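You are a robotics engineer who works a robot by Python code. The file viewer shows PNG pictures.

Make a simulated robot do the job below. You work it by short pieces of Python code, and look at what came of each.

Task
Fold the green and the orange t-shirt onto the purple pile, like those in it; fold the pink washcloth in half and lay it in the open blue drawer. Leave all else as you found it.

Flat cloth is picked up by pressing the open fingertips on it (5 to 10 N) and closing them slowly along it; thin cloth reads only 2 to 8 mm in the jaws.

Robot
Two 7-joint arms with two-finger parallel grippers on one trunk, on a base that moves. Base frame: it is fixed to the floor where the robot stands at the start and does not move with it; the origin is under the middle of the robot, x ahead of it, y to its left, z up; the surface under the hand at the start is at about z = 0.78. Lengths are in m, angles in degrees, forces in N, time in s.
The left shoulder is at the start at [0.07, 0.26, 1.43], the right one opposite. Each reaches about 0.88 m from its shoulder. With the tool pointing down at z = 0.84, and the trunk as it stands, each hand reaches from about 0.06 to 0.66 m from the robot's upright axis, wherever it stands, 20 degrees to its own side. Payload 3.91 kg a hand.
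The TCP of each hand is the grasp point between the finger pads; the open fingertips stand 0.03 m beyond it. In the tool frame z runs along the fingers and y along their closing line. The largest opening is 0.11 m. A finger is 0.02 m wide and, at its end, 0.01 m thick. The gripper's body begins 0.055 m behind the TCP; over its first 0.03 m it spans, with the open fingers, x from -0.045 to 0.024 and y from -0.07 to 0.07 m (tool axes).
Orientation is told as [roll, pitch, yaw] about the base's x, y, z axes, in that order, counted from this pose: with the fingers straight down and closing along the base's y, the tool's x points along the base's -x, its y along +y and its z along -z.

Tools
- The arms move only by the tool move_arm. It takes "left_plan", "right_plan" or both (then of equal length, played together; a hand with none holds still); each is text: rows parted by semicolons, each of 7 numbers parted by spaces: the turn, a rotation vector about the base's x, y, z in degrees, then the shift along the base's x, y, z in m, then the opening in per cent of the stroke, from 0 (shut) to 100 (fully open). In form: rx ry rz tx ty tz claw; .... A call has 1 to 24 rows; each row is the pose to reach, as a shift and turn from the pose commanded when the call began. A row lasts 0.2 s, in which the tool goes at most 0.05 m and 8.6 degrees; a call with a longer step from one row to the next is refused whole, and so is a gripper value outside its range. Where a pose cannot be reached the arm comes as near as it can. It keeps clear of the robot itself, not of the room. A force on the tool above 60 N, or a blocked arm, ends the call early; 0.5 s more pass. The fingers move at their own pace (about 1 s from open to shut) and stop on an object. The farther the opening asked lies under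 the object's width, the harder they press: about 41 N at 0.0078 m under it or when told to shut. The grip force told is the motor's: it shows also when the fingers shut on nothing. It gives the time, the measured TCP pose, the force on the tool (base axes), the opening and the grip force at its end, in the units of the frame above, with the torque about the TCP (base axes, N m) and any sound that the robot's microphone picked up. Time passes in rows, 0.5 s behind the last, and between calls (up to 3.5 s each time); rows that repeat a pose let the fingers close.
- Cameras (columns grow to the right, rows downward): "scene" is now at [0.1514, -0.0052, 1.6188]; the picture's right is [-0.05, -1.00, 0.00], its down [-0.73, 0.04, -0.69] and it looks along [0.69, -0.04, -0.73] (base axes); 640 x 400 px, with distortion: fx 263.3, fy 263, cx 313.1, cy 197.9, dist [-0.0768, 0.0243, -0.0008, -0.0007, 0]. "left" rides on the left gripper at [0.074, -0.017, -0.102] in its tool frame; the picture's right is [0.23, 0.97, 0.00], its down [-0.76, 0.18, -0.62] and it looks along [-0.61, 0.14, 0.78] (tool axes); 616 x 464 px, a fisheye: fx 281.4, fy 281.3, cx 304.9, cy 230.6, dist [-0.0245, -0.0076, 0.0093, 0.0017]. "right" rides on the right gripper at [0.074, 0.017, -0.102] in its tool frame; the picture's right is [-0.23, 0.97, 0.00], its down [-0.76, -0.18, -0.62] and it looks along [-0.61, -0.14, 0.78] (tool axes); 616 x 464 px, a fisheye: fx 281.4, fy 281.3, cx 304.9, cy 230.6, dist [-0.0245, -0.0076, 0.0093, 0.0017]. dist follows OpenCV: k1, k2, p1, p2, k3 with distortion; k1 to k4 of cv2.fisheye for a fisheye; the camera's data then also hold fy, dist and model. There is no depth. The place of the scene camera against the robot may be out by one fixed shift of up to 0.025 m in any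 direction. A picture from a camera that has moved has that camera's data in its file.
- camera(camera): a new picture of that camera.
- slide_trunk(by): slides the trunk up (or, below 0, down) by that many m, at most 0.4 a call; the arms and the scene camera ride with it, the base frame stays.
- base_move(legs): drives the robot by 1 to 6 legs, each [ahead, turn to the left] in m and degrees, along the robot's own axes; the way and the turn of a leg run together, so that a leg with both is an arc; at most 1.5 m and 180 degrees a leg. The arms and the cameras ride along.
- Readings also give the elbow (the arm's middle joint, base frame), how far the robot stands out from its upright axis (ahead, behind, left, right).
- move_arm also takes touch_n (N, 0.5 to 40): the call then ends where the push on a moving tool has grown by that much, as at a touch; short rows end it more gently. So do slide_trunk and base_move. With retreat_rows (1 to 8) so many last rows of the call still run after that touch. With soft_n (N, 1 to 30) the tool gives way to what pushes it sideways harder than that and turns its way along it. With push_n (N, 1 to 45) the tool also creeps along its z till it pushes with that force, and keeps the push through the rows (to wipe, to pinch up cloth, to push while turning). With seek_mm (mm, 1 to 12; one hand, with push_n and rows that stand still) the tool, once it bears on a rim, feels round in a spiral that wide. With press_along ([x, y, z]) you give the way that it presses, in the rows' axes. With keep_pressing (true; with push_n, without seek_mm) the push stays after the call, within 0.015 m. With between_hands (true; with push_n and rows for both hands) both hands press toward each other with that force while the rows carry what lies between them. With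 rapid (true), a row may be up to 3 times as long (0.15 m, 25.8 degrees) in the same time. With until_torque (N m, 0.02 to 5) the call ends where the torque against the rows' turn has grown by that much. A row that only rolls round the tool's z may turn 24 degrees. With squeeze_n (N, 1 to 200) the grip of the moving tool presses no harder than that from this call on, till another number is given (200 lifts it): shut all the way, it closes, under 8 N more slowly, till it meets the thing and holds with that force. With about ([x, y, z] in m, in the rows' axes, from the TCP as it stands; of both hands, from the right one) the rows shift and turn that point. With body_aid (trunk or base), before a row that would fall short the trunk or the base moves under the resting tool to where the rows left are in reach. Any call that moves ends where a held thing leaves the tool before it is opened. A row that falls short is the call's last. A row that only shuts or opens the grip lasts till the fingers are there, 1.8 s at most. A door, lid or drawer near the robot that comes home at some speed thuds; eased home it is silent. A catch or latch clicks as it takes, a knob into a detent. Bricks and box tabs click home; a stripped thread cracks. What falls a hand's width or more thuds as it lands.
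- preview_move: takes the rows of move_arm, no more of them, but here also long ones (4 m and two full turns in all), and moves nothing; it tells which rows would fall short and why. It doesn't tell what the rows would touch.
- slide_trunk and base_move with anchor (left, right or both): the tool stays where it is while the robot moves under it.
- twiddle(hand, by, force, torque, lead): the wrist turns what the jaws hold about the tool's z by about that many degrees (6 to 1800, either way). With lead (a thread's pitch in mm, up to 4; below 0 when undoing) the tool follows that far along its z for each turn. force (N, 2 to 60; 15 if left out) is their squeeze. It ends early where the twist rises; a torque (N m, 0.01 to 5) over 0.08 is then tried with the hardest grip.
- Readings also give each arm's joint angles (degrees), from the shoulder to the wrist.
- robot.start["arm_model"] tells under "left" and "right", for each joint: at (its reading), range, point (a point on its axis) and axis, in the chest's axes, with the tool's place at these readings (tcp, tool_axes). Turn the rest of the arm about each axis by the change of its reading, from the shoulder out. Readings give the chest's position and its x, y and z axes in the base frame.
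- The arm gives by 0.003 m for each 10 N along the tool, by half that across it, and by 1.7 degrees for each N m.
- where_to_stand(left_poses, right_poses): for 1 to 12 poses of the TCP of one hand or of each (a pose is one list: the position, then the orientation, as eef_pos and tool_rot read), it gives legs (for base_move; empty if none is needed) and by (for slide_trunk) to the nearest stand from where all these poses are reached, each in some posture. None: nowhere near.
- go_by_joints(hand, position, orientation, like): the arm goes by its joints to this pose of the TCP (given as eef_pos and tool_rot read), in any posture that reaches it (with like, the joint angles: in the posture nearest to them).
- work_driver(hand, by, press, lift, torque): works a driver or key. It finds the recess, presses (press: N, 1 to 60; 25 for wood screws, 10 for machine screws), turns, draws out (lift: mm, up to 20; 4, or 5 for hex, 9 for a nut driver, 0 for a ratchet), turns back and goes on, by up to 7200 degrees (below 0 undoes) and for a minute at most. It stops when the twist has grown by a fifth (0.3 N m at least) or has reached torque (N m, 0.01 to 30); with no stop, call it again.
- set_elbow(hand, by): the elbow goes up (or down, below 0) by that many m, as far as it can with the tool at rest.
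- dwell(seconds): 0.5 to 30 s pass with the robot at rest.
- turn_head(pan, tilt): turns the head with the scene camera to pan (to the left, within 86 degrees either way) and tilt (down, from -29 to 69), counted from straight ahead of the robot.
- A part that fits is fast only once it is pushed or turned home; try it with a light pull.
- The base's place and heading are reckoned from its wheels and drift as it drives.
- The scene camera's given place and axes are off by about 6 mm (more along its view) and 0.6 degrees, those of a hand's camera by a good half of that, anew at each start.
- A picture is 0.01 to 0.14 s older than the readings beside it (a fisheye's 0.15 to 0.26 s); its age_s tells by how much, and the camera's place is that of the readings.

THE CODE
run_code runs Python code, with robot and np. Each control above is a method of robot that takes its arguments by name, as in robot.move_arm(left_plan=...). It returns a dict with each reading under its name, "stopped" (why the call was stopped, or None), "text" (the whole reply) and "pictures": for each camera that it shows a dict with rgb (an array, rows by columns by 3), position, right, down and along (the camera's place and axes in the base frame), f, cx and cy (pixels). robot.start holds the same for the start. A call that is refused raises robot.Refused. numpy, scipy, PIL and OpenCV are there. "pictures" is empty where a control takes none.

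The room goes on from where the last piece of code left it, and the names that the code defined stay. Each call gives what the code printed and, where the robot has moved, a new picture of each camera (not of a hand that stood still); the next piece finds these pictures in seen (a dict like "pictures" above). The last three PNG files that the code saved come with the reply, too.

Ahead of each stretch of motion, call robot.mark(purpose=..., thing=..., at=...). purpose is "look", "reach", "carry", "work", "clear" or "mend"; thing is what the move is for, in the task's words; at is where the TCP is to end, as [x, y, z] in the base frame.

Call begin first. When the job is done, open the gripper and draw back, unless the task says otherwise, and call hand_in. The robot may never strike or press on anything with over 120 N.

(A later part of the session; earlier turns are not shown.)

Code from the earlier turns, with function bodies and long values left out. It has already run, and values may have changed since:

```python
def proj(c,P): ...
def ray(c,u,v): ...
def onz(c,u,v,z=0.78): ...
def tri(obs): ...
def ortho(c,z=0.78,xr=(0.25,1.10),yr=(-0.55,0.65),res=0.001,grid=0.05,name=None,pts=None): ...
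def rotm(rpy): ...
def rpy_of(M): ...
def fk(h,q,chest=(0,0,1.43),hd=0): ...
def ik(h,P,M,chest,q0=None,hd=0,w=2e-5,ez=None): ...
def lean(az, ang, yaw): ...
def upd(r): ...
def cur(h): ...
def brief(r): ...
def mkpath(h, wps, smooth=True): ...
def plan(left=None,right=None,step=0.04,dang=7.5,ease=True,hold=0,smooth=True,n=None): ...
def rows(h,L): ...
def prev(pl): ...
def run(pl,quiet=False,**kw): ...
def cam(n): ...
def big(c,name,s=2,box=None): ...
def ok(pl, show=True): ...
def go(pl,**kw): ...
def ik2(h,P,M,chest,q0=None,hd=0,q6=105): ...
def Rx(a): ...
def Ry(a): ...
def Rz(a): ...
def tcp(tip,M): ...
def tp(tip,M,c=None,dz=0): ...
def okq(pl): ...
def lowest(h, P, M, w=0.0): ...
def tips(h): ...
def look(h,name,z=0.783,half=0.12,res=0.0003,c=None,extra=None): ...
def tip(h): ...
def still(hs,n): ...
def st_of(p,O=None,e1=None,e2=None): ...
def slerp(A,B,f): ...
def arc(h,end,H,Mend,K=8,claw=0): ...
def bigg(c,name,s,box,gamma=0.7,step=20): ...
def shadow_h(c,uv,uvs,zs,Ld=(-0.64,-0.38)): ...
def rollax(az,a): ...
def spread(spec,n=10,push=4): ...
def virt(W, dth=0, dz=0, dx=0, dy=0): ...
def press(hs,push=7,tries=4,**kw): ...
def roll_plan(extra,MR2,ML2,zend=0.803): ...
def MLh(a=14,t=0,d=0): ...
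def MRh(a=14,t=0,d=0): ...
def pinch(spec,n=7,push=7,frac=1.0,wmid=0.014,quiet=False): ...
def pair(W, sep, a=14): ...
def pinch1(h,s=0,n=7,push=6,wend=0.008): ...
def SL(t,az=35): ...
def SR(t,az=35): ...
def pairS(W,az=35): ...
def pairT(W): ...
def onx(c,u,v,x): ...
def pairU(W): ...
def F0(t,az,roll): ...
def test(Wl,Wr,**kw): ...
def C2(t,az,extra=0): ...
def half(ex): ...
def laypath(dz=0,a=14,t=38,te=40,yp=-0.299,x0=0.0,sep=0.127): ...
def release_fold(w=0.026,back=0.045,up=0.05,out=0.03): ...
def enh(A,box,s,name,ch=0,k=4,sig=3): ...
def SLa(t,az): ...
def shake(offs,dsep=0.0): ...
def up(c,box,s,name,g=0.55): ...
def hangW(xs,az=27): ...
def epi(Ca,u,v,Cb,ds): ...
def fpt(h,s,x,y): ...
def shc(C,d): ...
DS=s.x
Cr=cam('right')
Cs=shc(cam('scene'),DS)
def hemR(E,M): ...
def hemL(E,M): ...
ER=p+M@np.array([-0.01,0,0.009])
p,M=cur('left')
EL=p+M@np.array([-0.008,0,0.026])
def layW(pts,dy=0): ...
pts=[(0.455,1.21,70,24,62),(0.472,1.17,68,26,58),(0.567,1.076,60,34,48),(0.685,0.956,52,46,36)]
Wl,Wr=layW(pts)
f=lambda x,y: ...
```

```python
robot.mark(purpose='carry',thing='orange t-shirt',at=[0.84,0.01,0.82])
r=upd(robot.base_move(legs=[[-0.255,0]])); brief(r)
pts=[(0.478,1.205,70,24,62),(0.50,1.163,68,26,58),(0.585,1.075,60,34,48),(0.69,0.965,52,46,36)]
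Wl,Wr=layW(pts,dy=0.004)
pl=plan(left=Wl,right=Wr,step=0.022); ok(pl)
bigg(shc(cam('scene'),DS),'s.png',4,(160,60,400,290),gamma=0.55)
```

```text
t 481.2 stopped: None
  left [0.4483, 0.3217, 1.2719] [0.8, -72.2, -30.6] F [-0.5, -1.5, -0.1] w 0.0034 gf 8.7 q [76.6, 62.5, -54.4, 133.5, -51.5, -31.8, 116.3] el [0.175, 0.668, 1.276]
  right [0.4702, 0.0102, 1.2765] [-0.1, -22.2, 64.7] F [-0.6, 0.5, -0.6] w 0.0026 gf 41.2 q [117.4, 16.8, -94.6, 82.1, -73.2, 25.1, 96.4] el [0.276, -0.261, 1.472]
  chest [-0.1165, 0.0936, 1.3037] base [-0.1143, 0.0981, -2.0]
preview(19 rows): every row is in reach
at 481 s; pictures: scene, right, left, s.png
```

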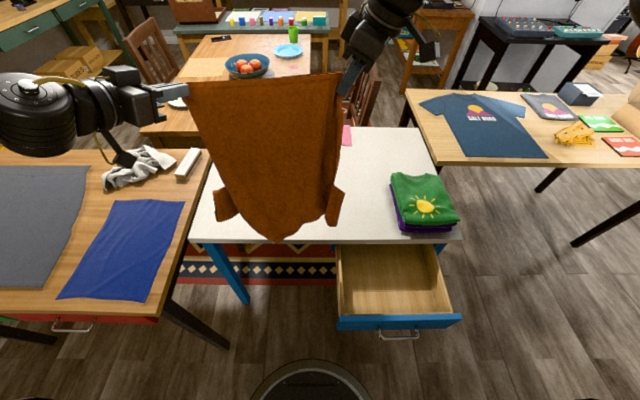

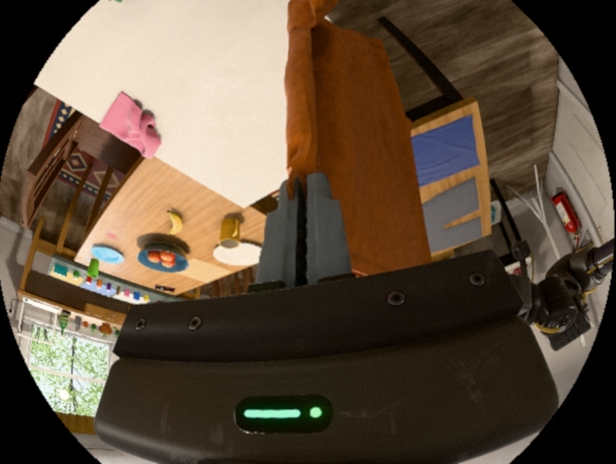

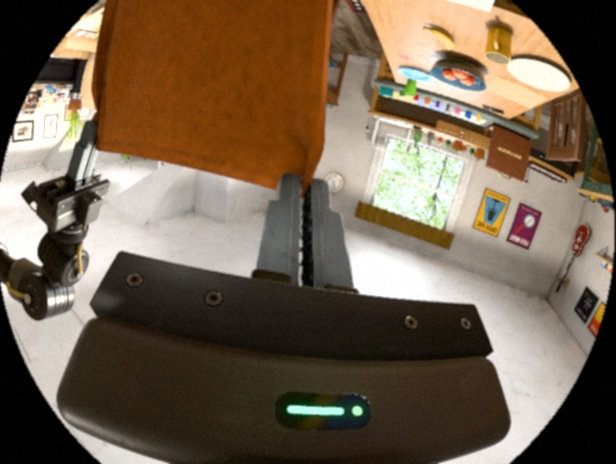

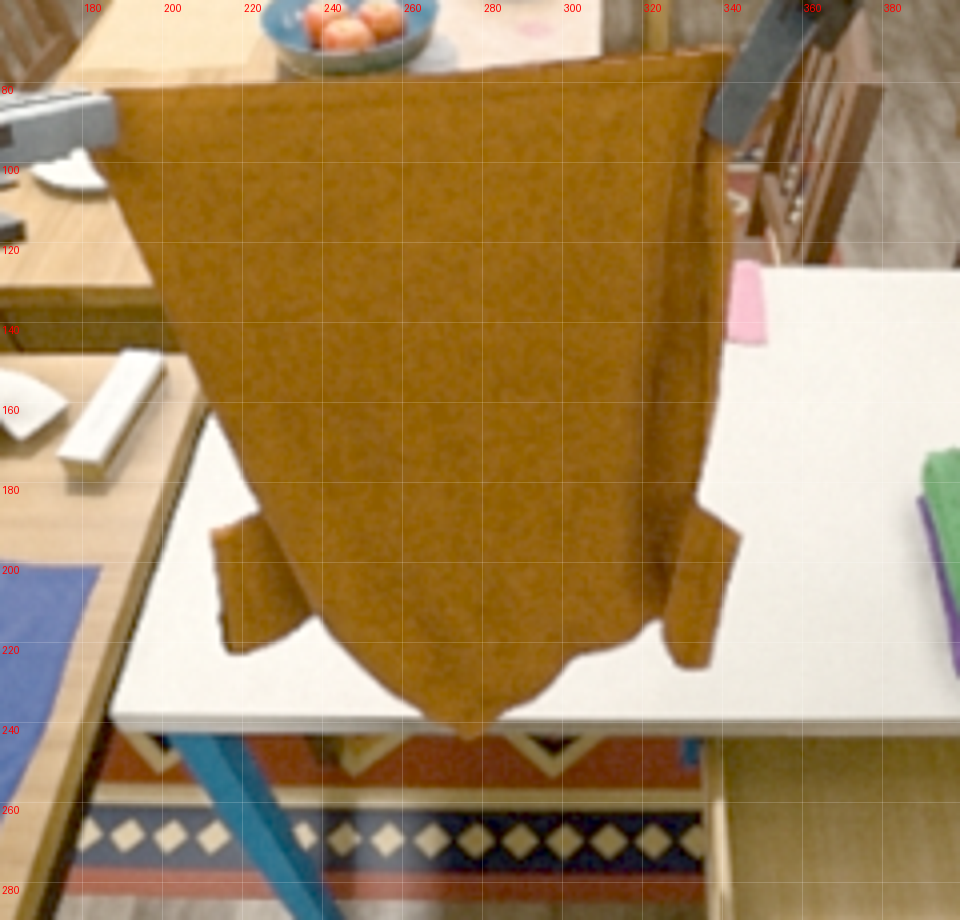

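```python
Cs=shc(cam('scene'),DS);Cr=cam('right')
bigg(Cs,'s.png',5,(180,140,380,290),gamma=0.55)
up(Cr,(200,0,500,200),4,'r_up.png',g=0.6)
```

```text
at 485 s; pictures: s.png, r_up.png
```

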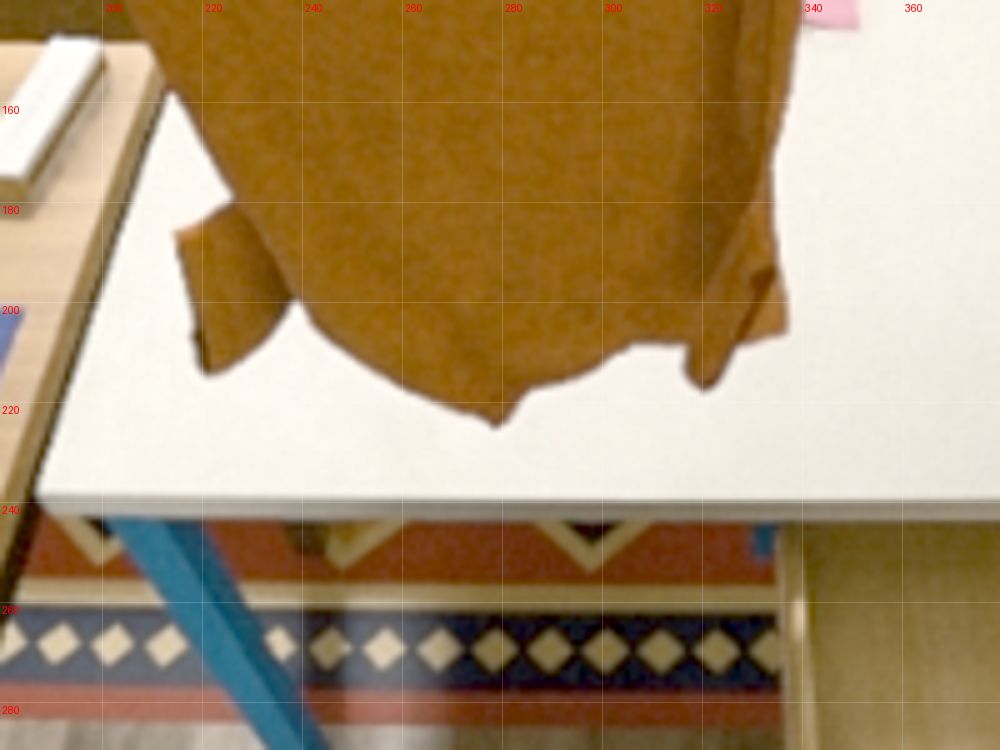

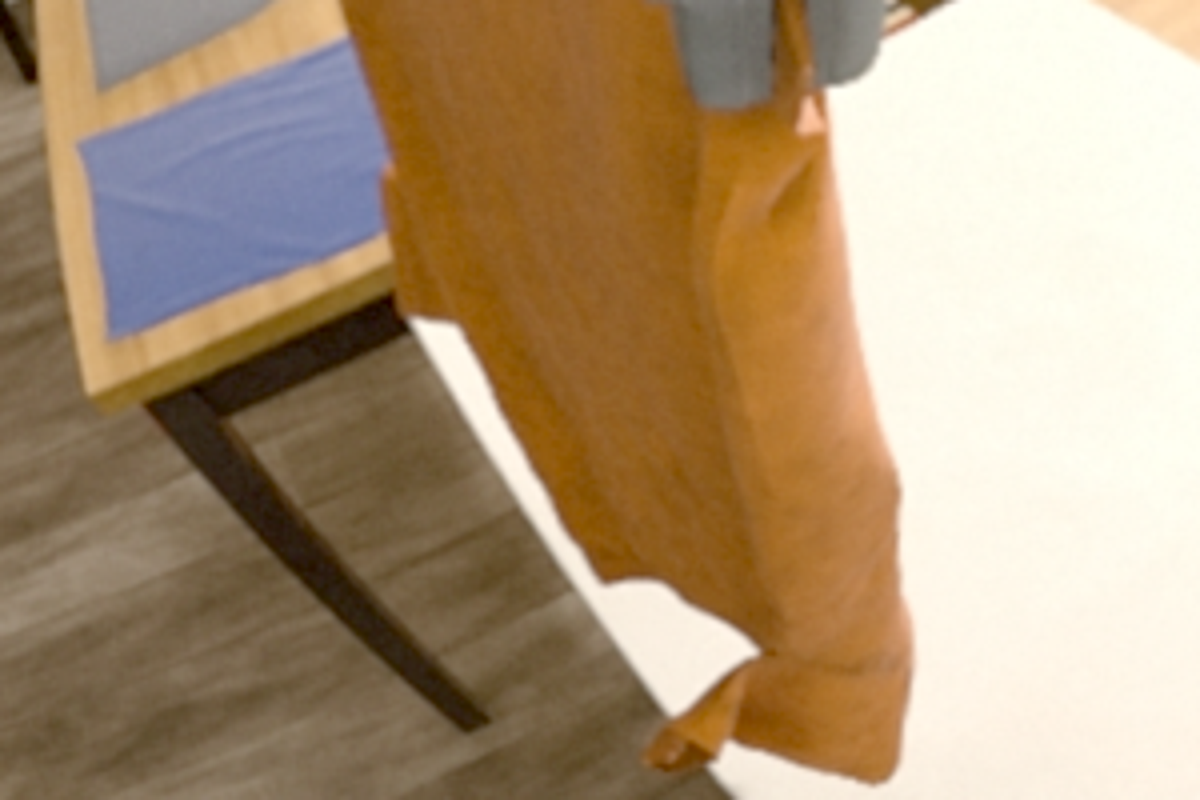

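```python
r=go(pl)
Cs=shc(cam('scene'),DS)
bigg(Cs,'s.png',5,(180,120,380,270),gamma=0.55)
```

```text
t 491.7 stopped: None
  left [0.6729, 0.3195, 0.9721] [-0.4, -51.9, -29.8] F [-0.3, -1.5, 0.1] w 0.0034 gf 8.5 q [62.3, 32.2, -65.5, 61.1, -32.9, -10.9, 67.8] el [0.277, 0.517, 1.16]
  right [0.6839, 0.0128, 0.962] [0.2, -45.7, 36.2] F [-0.7, 1.3, -0.8] w 0.0026 gf 41.5 q [77.5, 4.2, -101.3, 35.7, -27.0, 5.6, 88.1] el [0.318, -0.18, 1.216]
  > left joints allow a turn about the tool's z of: [290.0, -350.0]
  > right joints allow a turn about the tool's z of: [220.0, -300.0]
  chest [-0.1114, 0.0936, 1.3043] base [-0.114, 0.0981, -2.0]
at 492 s; pictures: scene, right, left, s.png
```

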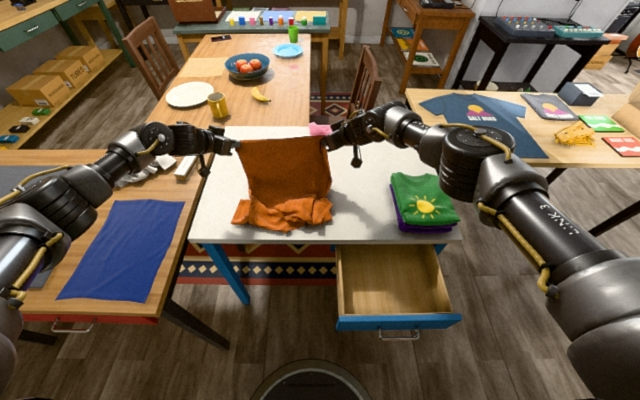

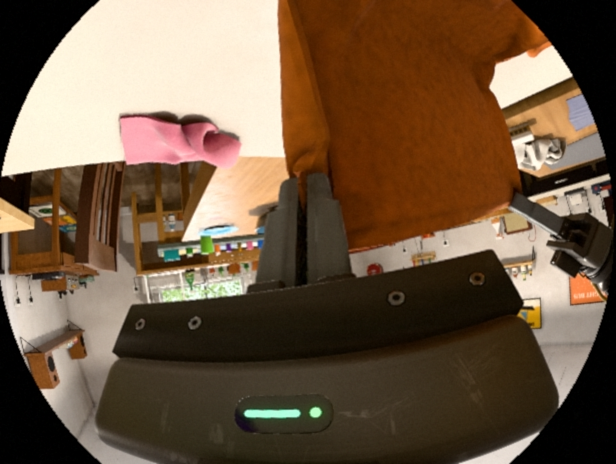

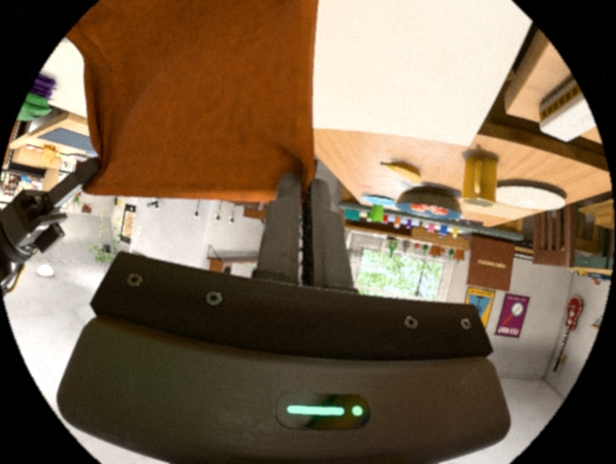

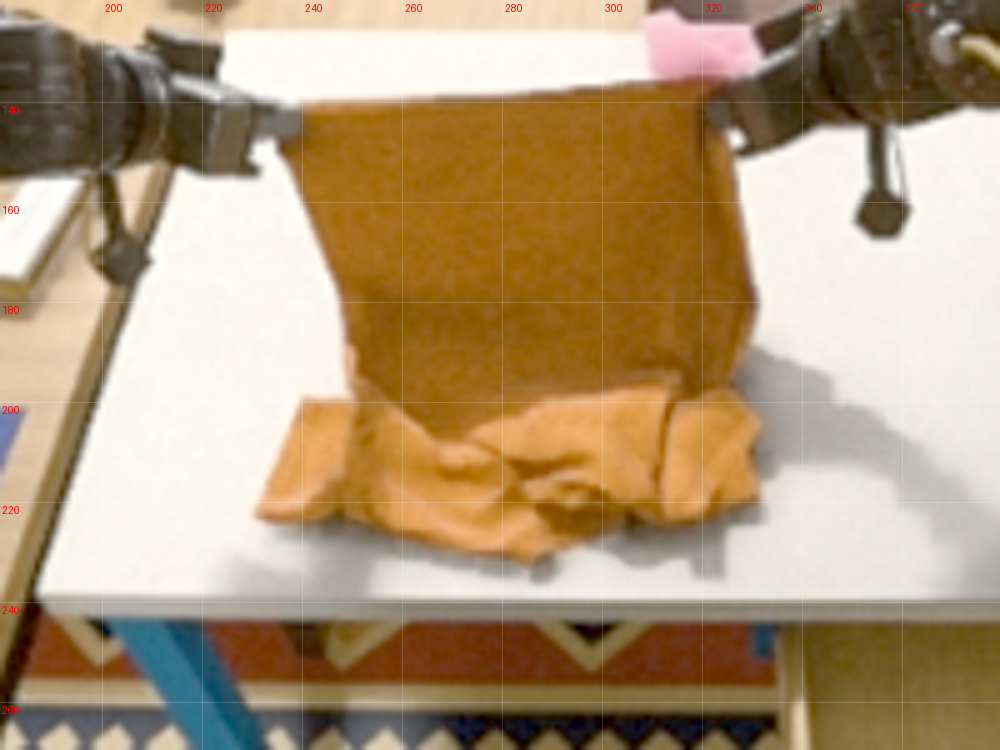

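```python
r=upd(robot.base_move(legs=[[0.255,0]],anchor='both')); brief(r)
Cs=shc(cam('scene'),DS)
ortho(Cs,z=0.785,xr=(0.40,0.80),yr=(-0.12,0.46),res=0.0005,name='o.png')
pts=[(0.775,0.89,44,42,36),(0.84,0.83,38,37,36),(0.858,0.812,36,35,36)]
Wl,Wr=layW(pts,dy=0.004)
pl=plan(left=Wl,right=Wr,step=0.022); ok(pl)
print([w[0]+0.03*w[1][:,2] for w in (Wl[-1],Wr[-1])])
```

```text
t 497.6 stopped: None
  left [0.6711, 0.3199, 0.9724] [-0.5, -51.9, -29.6] F [-0.3, -1.6, -0.3] w 0.0034 gf 8.5 q [41.2, 59.9, -65.7, 122.4, -22.6, -38.6, 80.5] el [0.382, 0.65, 1.152]
  right [0.6833, 0.0135, 0.9612] [0.2, -45.7, 36.3] F [-0.5, 1.1, -0.7] w 0.0026 gf 41.0 q [74.8, 28.9, -102.5, 111.2, -29.3, -43.8, 106.9] el [0.529, -0.346, 1.207]
  chest [0.1421, 0.0846, 1.3045] base [0.1391, 0.0843, -1.8]
preview(12 rows): every row is in reach
[array([0.854, 0.309, 0.804]), array([0.861, 0.022, 0.789])]
at 498 s; pictures: scene, o.png
```

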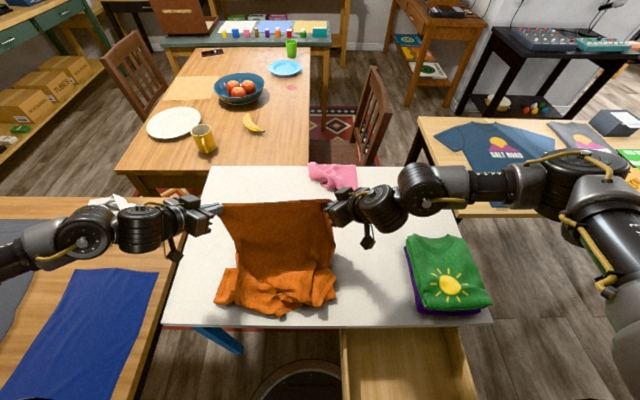

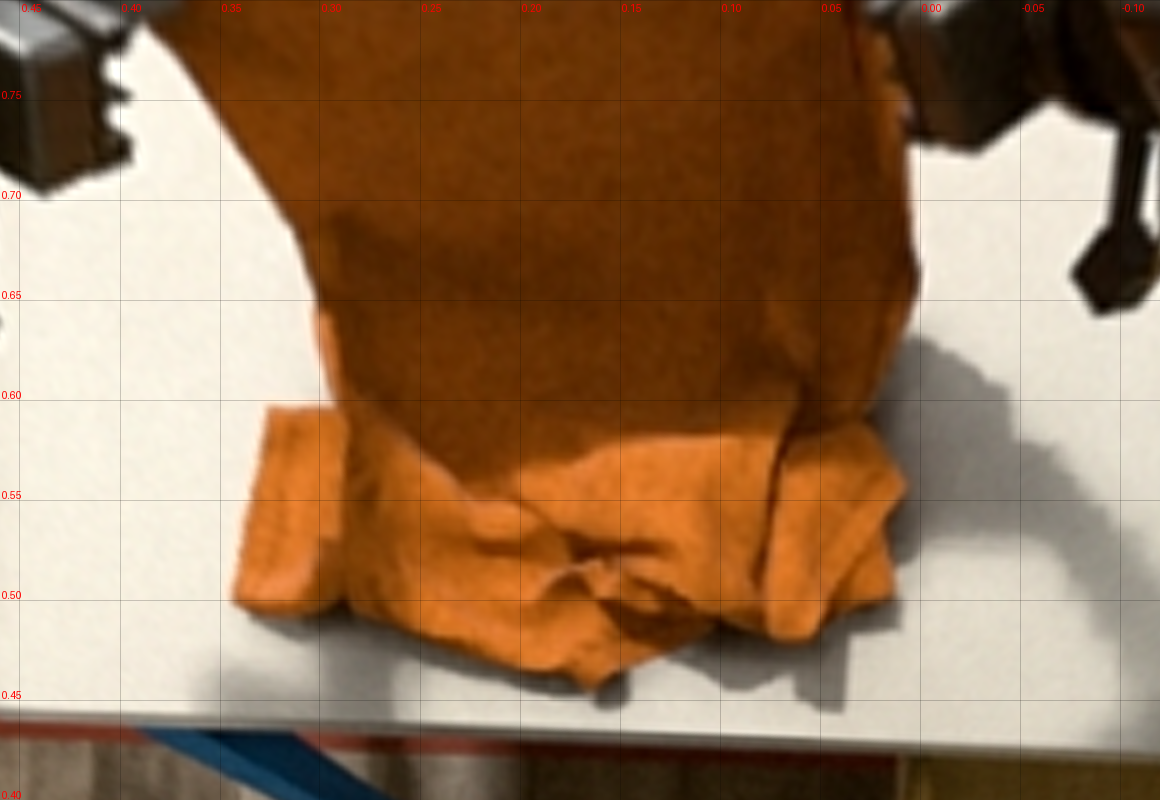

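```python
pts=[(0.775,0.89,44,40,40),(0.832,0.835,38,36,44),(0.85,0.812,36,34,46)]
Wl,Wr=layW(pts,dy=0.004)
Wl[-1]=(Wl[-1][0]-[0,0,0.006],Wl[-1][1],0)
Wr[-1]=(Wr[-1][0]+[0,0,0.003],Wr[-1][1],0)
r=go(plan(left=Wl,right=Wr,step=0.022))
Cs=shc(cam('scene'),DS)
ortho(Cs,z=0.785,xr=(0.40,0.95),yr=(-0.12,0.46),res=0.0005,name='o.png')
up(cam('right'),(100,0,580,300),2.4,'r_up.png',g=0.6)
```

```text
t 500.7 stopped: None
  left [0.8307, 0.3174, 0.8228] [-0.3, -36.0, -29.9] F [-0.4, -1.6, 0.3] w 0.0036 gf 8.8 q [52.1, 31.9, -69.8, 62.9, -35.1, -17.3, 68.5] el [0.499, 0.508, 1.107]
  right [0.8402, 0.0105, 0.8177] [-0.3, -34.0, 46.3] F [-0.4, 1.8, 0.6] w 0.0026 gf 40.9 q [67.9, 3.9, -108.1, 39.0, -27.1, 5.4, 82.2] el [0.55, -0.187, 1.153]
  > left joints allow a turn about the tool's z of: [290.0, -230.0]
  > right joints allow a turn about the tool's z of: [210.0, -290.0]
  chest [0.1415, 0.0844, 1.3048] base [0.139, 0.0843, -1.8]
at 501 s; pictures: scene, right, left, o.png, r_up.png
```

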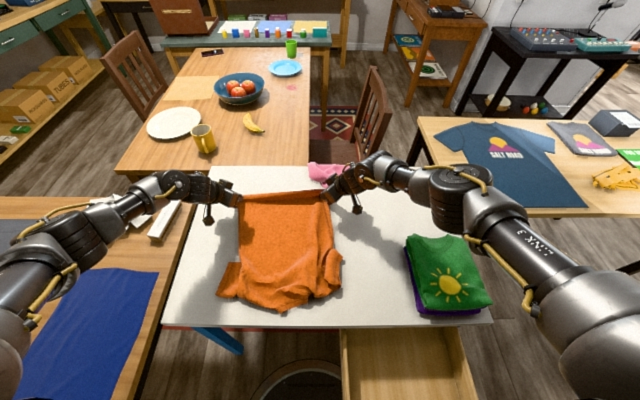

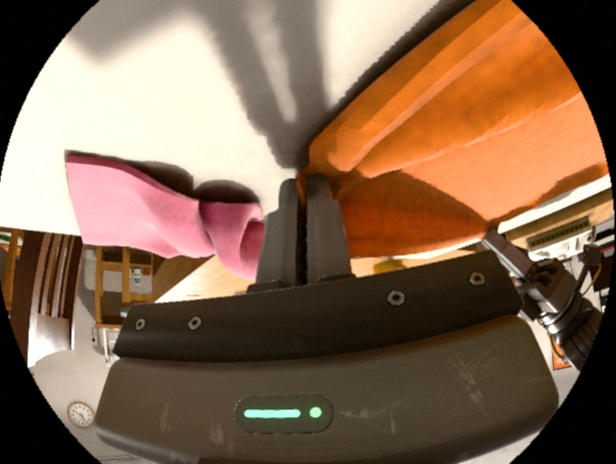

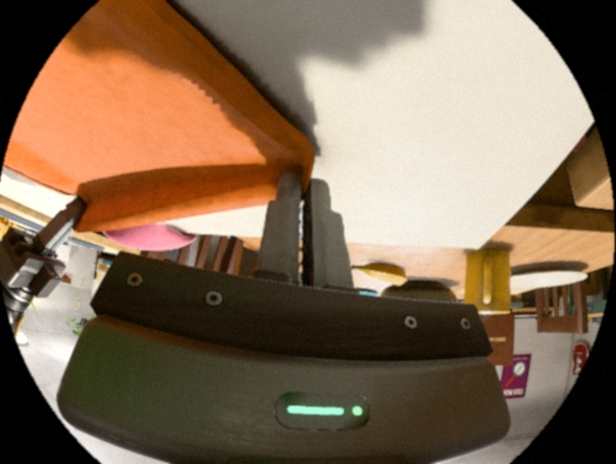

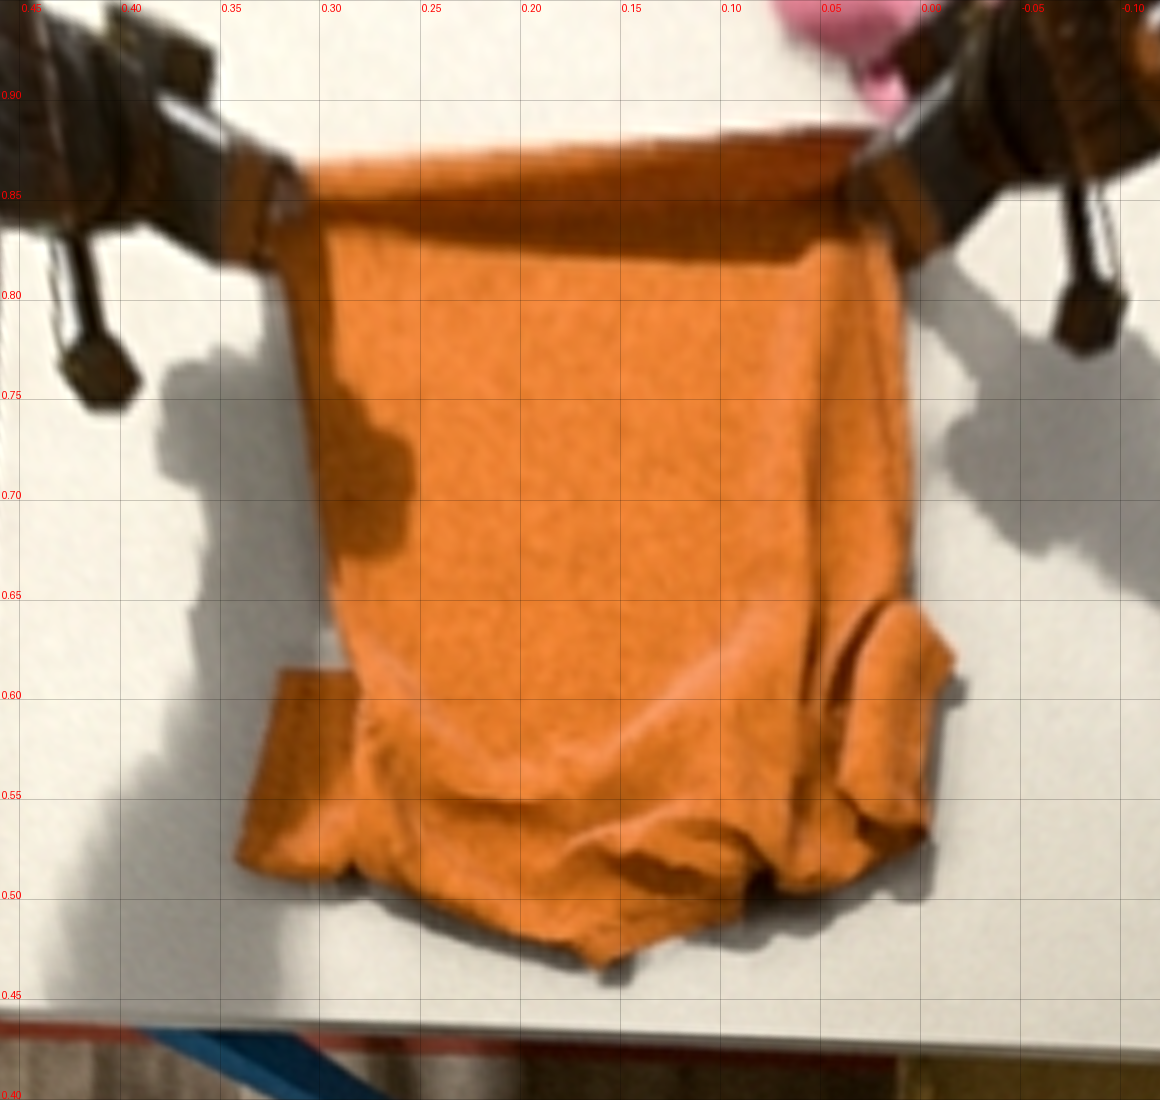

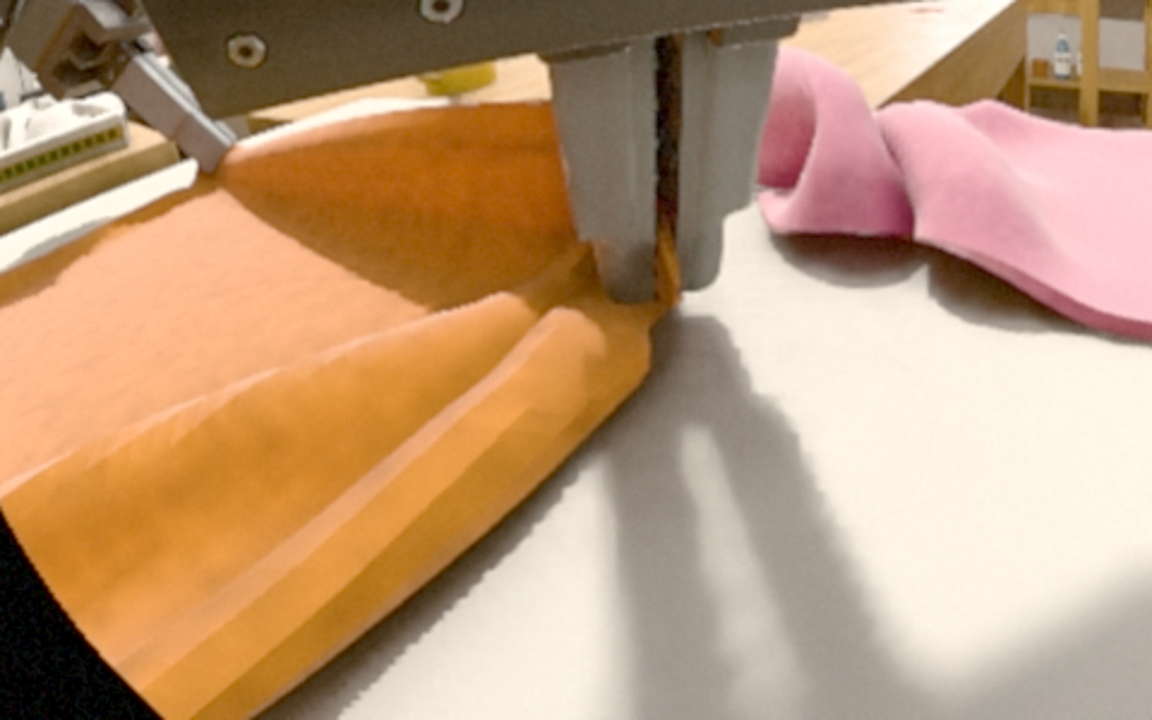

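```python
pl_,Ml=cur('left'); pr_,Mr=cur('right')
ol=Ml[:,1]*0.008; orr=-Mr[:,1]*0.006
rel={'left':[(pl_+ol*0.5+[0.002,0,0],Ml,12),(pl_+ol+[0.004,0,0],Ml,22),(pl_+ol+[0.005,0.003,0.002],Ml,22),(pl_+ol+[0.005,0.01,0.02],Ml,22)],
     'right':[(pr_+orr*0.5+[0.002,0,0],Mr,12),(pr_+orr+[0.004,0,0],Mr,22),(pr_+orr+[0.004,-0.003,0.002],Mr,22),(pr_+orr+[0.0,-0.012,0.02],Mr,22)]}
Wl=[(pl_+ol+[0.0,0.015,0.05],Ml,28),tp([0.72,0.335,0.885],F0(32,-20,0),40),tp([0.575,0.335,0.86],F0(25,-10,0),45)]
Wr=[(pr_+orr+[-0.012,-0.02,0.05],Mr,28),tp([0.73,-0.005,0.895],F0(31,32,0),40),tp([0.60,0.0,0.885],F0(26,18,0),50)]
test(Wl,Wr)
robot.mark(purpose='clear',thing='orange t-shirt hem',at=list(Wr[0][0]))
r=go(rel,quiet=True)
robot.mark(purpose='reach',thing='orange t-shirt sleeves',at=list(Wr[-1][0]))
r=go(plan(left=Wl,right=Wr,step=0.04))
Cs=shc(cam('scene'),DS);Cr=cam('right');Cl=cam('left')
ortho(Cs,z=0.785,xr=(0.40,0.95),yr=(-0.12,0.46),res=0.0005,name='o.png')
up(Cr,(100,0,580,300),2.4,'r_up.png',g=0.6)
up(Cl,(60,0,540,300),2.4,'l_up.png',g=0.6)
```

```text
preview(10 rows): every row is in reach
t 504.6 stopped: None
  left [0.5624, 0.3375, 0.888] [0.3, -25.2, -10.2] F [-0.2, 0.4, -0.5] w 0.0507 gf 0.1 q [52.7, 49.3, -81.4, 128.1, -73.7, -54.0, 148.2] el [0.448, 0.601, 1.145]
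  right [0.5874, -0.0036, 0.9119] [0.4, -26.2, 17.6] F [-0.3, -0.2, -0.3] w 0.0536 gf 0.0 q [76.3, 15.0, -105.6, 116.8, -73.1, -46.2, 168.7] el [0.56, -0.26, 1.208]
  > left joints allow a turn about the tool's z of: [320.0, -20.0]
  > right joints allow a turn about the tool's z of: [0.0, -350.0]
  chest [0.1417, 0.0845, 1.3045] base [0.139, 0.0843, -1.8]
at 505 s; pictures: scene, right, left, o.png, r_up.png, l_up.png
```

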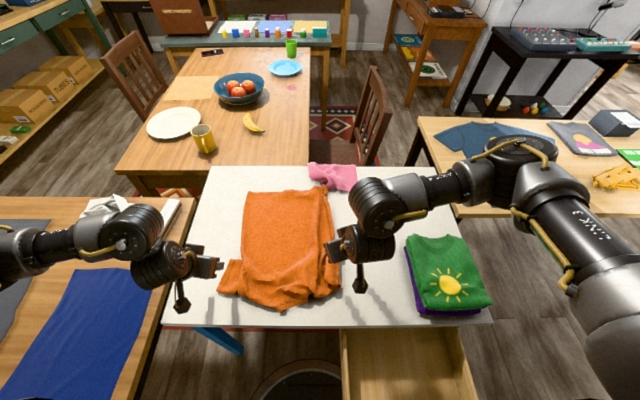

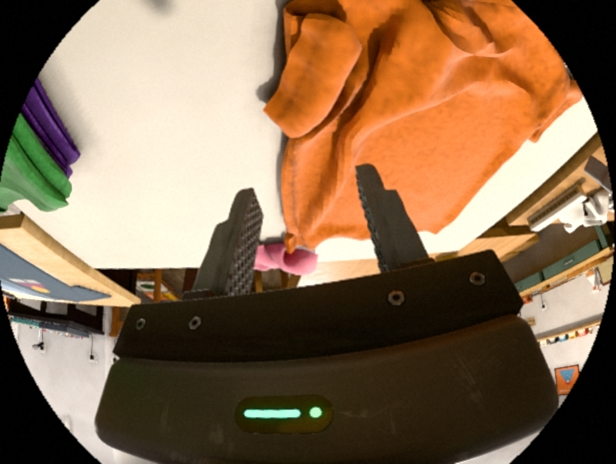

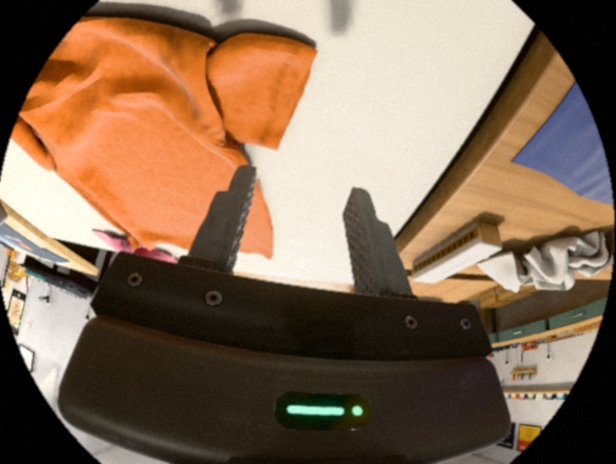

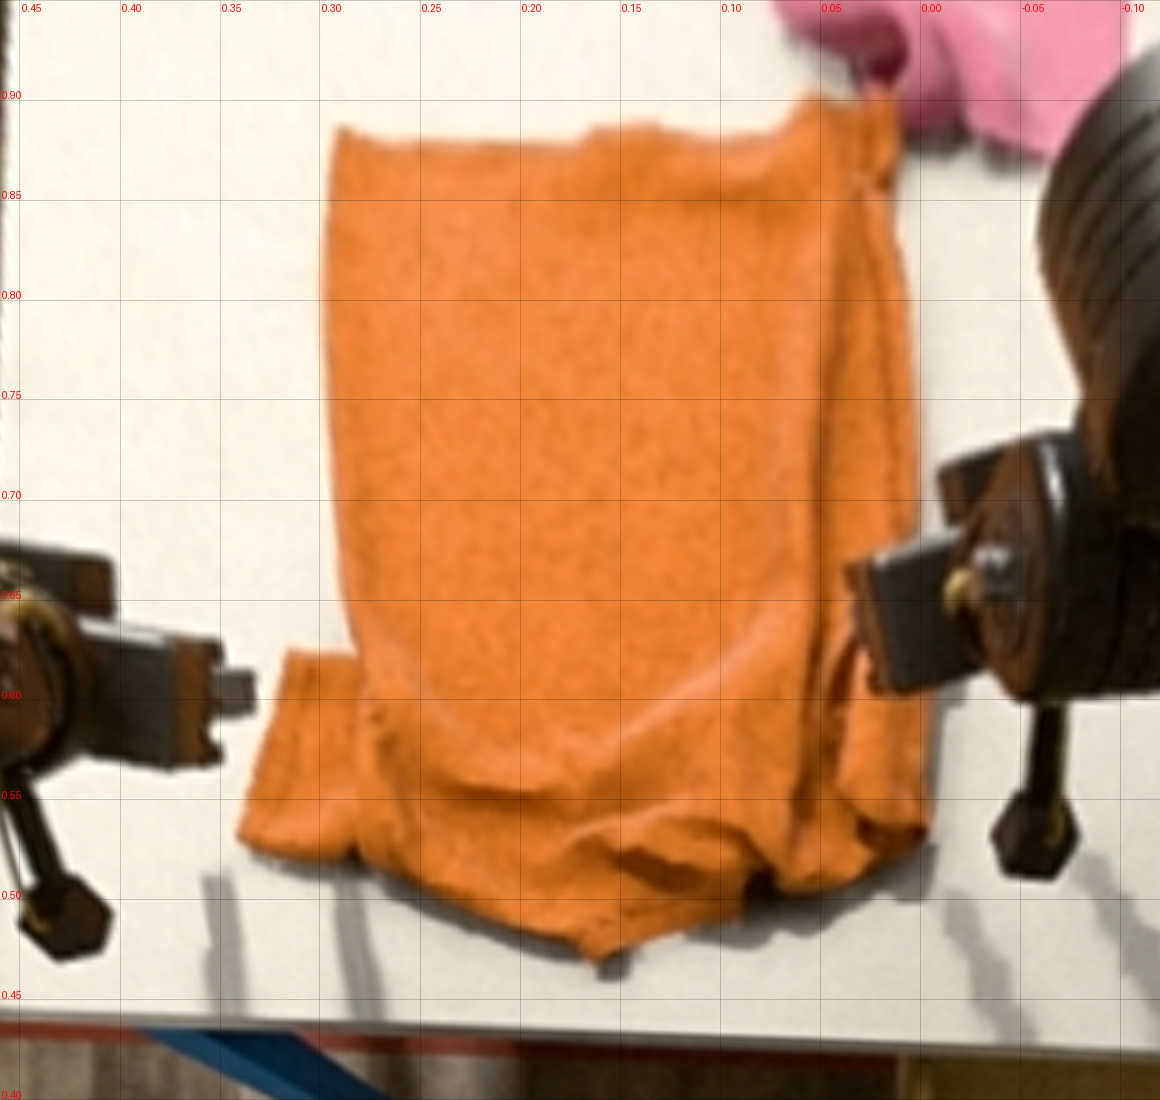

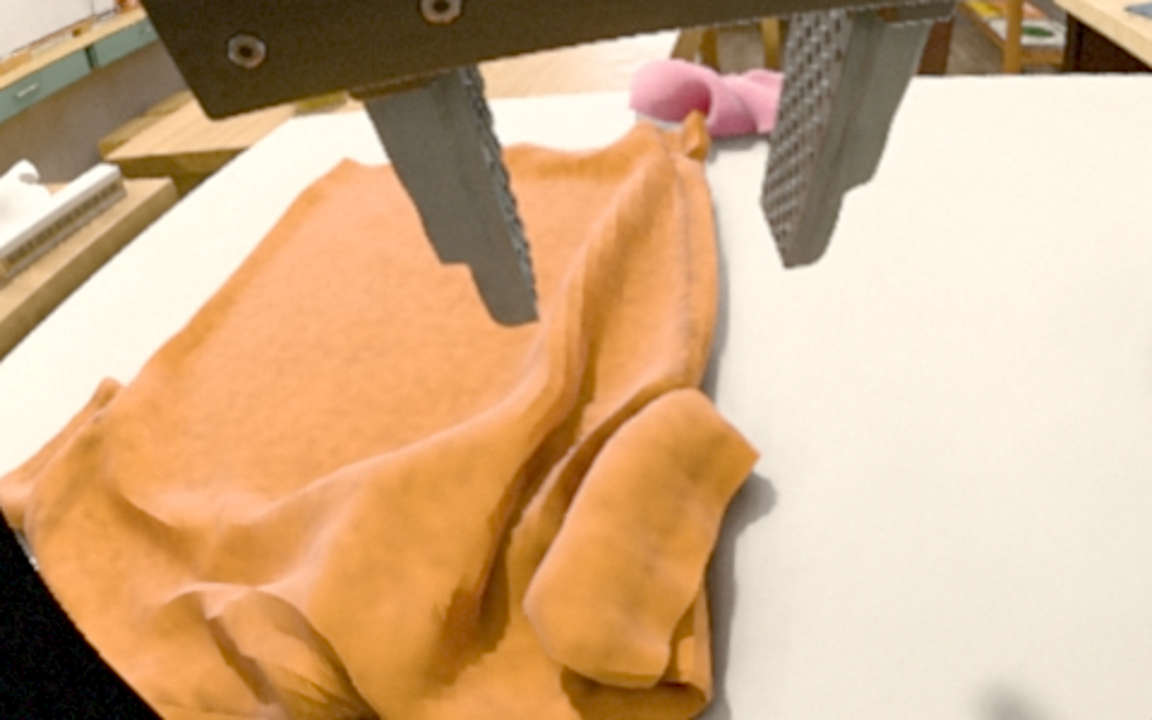

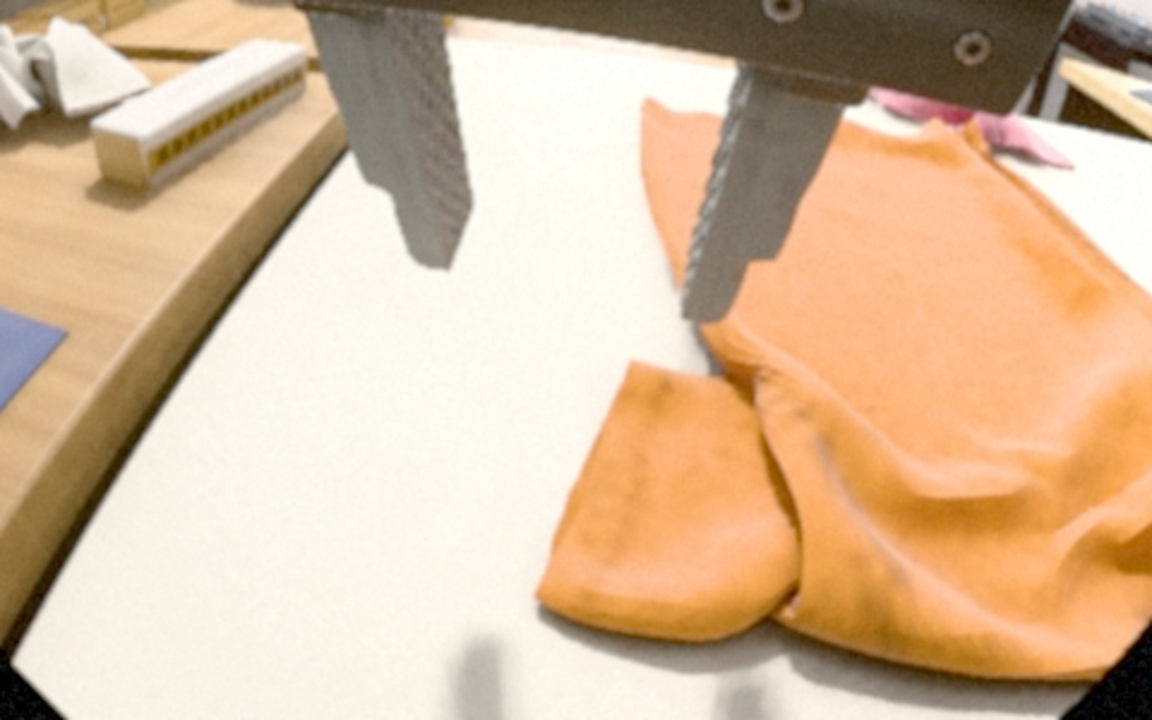

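```python
f=lambda x,y:(580-x/2.4-0.5,300-y/2.4-0.5)
g=lambda x,y:(540-x/2.4-0.5,300-y/2.4-0.5)
sc=lambda x,y:tuple(proj(Cs,[x,y,0.785]))
for n,a,b in (('r cuff far',f(760,455),sc(0.622,-0.018)),('r cuff near',f(660,686),sc(0.538,0.004)),('r crest near',f(527,607),sc(0.555,0.04)),('r crest far',f(690,388),sc(0.65,0.01)),('r low fold',f(711,698),sc(0.533,-0.003))):
    print(n,tri([(Cr,*a),(Cs,*b)]))
for n,a,b in (('l cuff far',g(631,361),sc(0.625,0.316)),('l cuff near',g(537,596),sc(0.532,0.342)),('l pleat near',g(778,616),sc(0.524,0.282))):
    print(n,tri([(Cl,*a),(Cs,*b)]), onz(Cl,*a,0.787))
print('shadow tip',onz(Cr,*f(778,497),0.78))
ortho(Cr,z=0.81,xr=(0.48,0.70),yr=(-0.08,0.14),res=0.00025,grid=0.02,name='ro.png')
ortho(Cl,z=0.787,xr=(0.47,0.69),yr=(0.2,0.42),res=0.00025,grid=0.02,name='lo.png')
```

```text
r cuff far (array([ 0.621, -0.019,  0.789]), [array([ 2. , -1.1]), array([ 0.6, -0.3])])
r cuff near (array([0.537, 0.004, 0.788]), [array([-0. , -0.4]), array([ 0. , -0.1])])
r crest near (array([0.551, 0.041, 0.802]), [array([ 0.9, -2.8]), array([ 0.1, -0.8])])
r crest far (array([0.648, 0.007, 0.794]), [array([ 3.9, -2.3]), array([ 1.1, -0.7])])
r low fold (array([ 0.546, -0.007,  0.751]), [array([-0.1, -0.7]), array([-0. , -0.2])])
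l cuff far (array([0.617, 0.31 , 0.798]), [array([2.2, 2.8]), array([0.7, 0.7])]) [0.625 0.306 0.787]
l cuff near (array([0.524, 0.334, 0.804]), [array([0.8, 2.9]), array([0.2, 0.6])]) [0.53  0.333 0.787]
l pleat near (array([0.517, 0.277, 0.803]), [array([0.2, 0.9]), array([0. , 0.2])]) [0.524 0.27  0.787]
shadow tip [ 0.61  -0.027  0.78 ]
at 505 s; pictures: ro.png, lo.png
```

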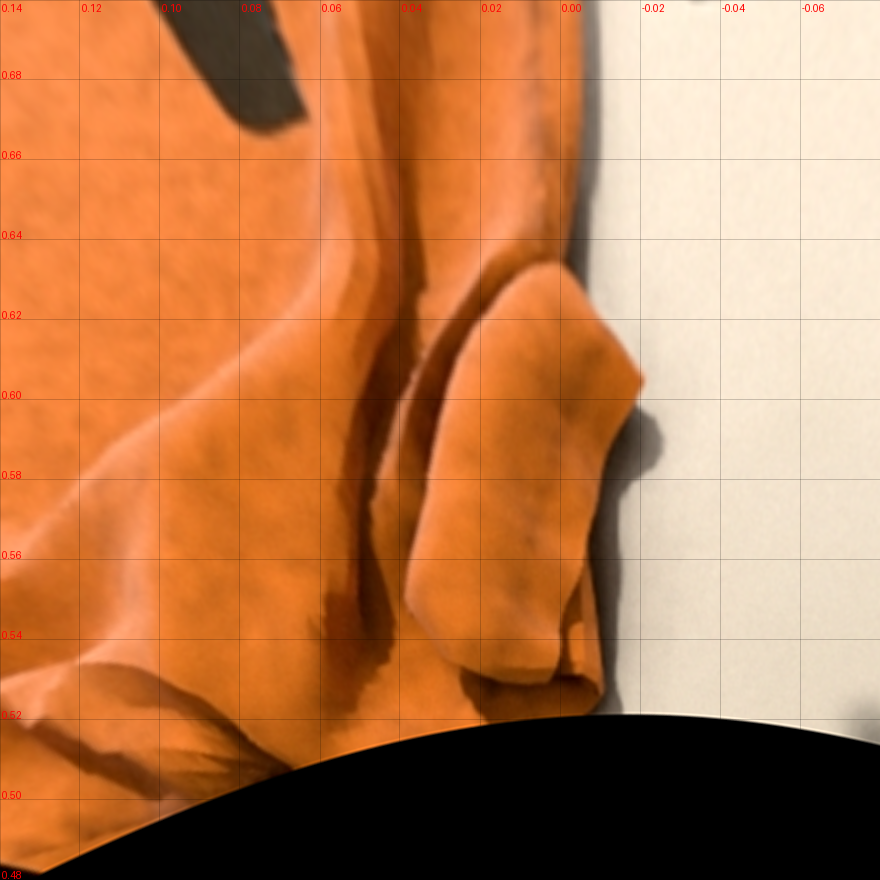

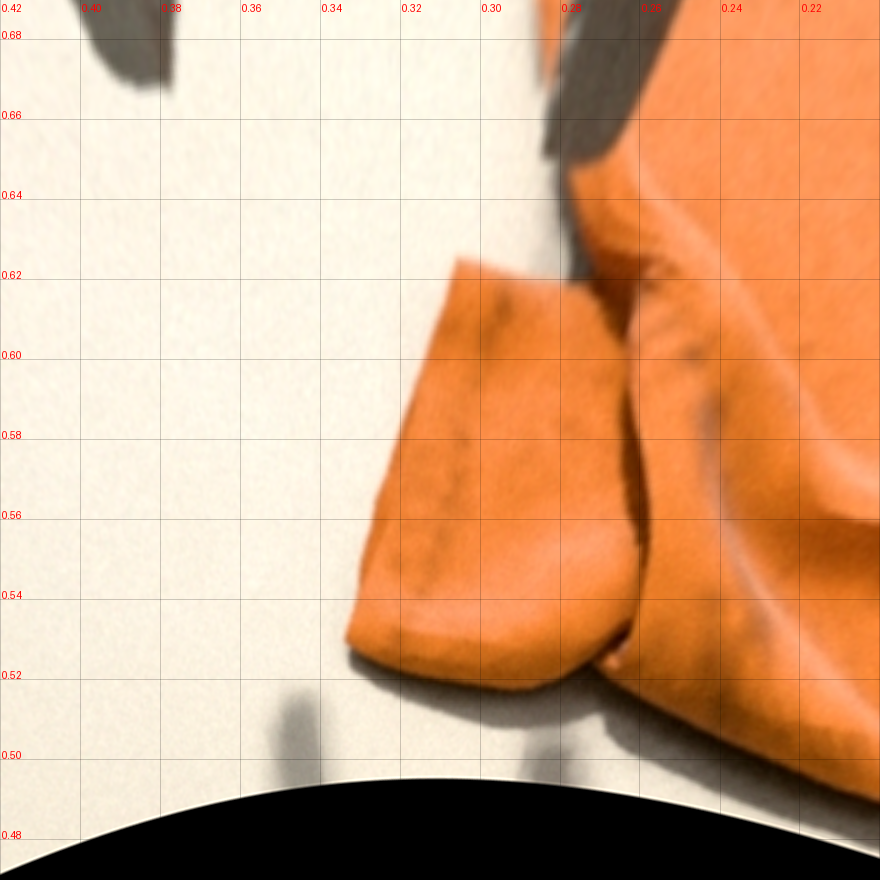

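```python
Wl=[tp([0.58,0.327,0.82],F0(25,-12,0),42),tp([0.581,0.325,0.794],F0(25,-13,0),41)]
Wr=[tp([0.622,-0.019,0.83],F0(27,19,0),38),tp([0.627,-0.020,0.797],F0(27,19,0),36)]
robot.mark(purpose='reach',thing='orange t-shirt sleeves',at=list(Wr[-1][0]))
r=go(plan(left=Wl,right=Wr,step=0.025),quiet=True)
r=press(['left','right'],push=3.5)
up(cam('right'),(170,60,450,290),3.6,'r_up.png',g=0.6)
up(cam('left'),(170,60,450,290),3.6,'l_up.png',g=0.6)
```

```text
press 3 [(array([0.581, 0.325, 0.786]), [-0.5, 1.1, 3.4]), (array([ 0.627, -0.02 ,  0.786]), [-0.6, -0.8, 3.6])]
at 510 s; pictures: scene, right, left, r_up.png, l_up.png
```

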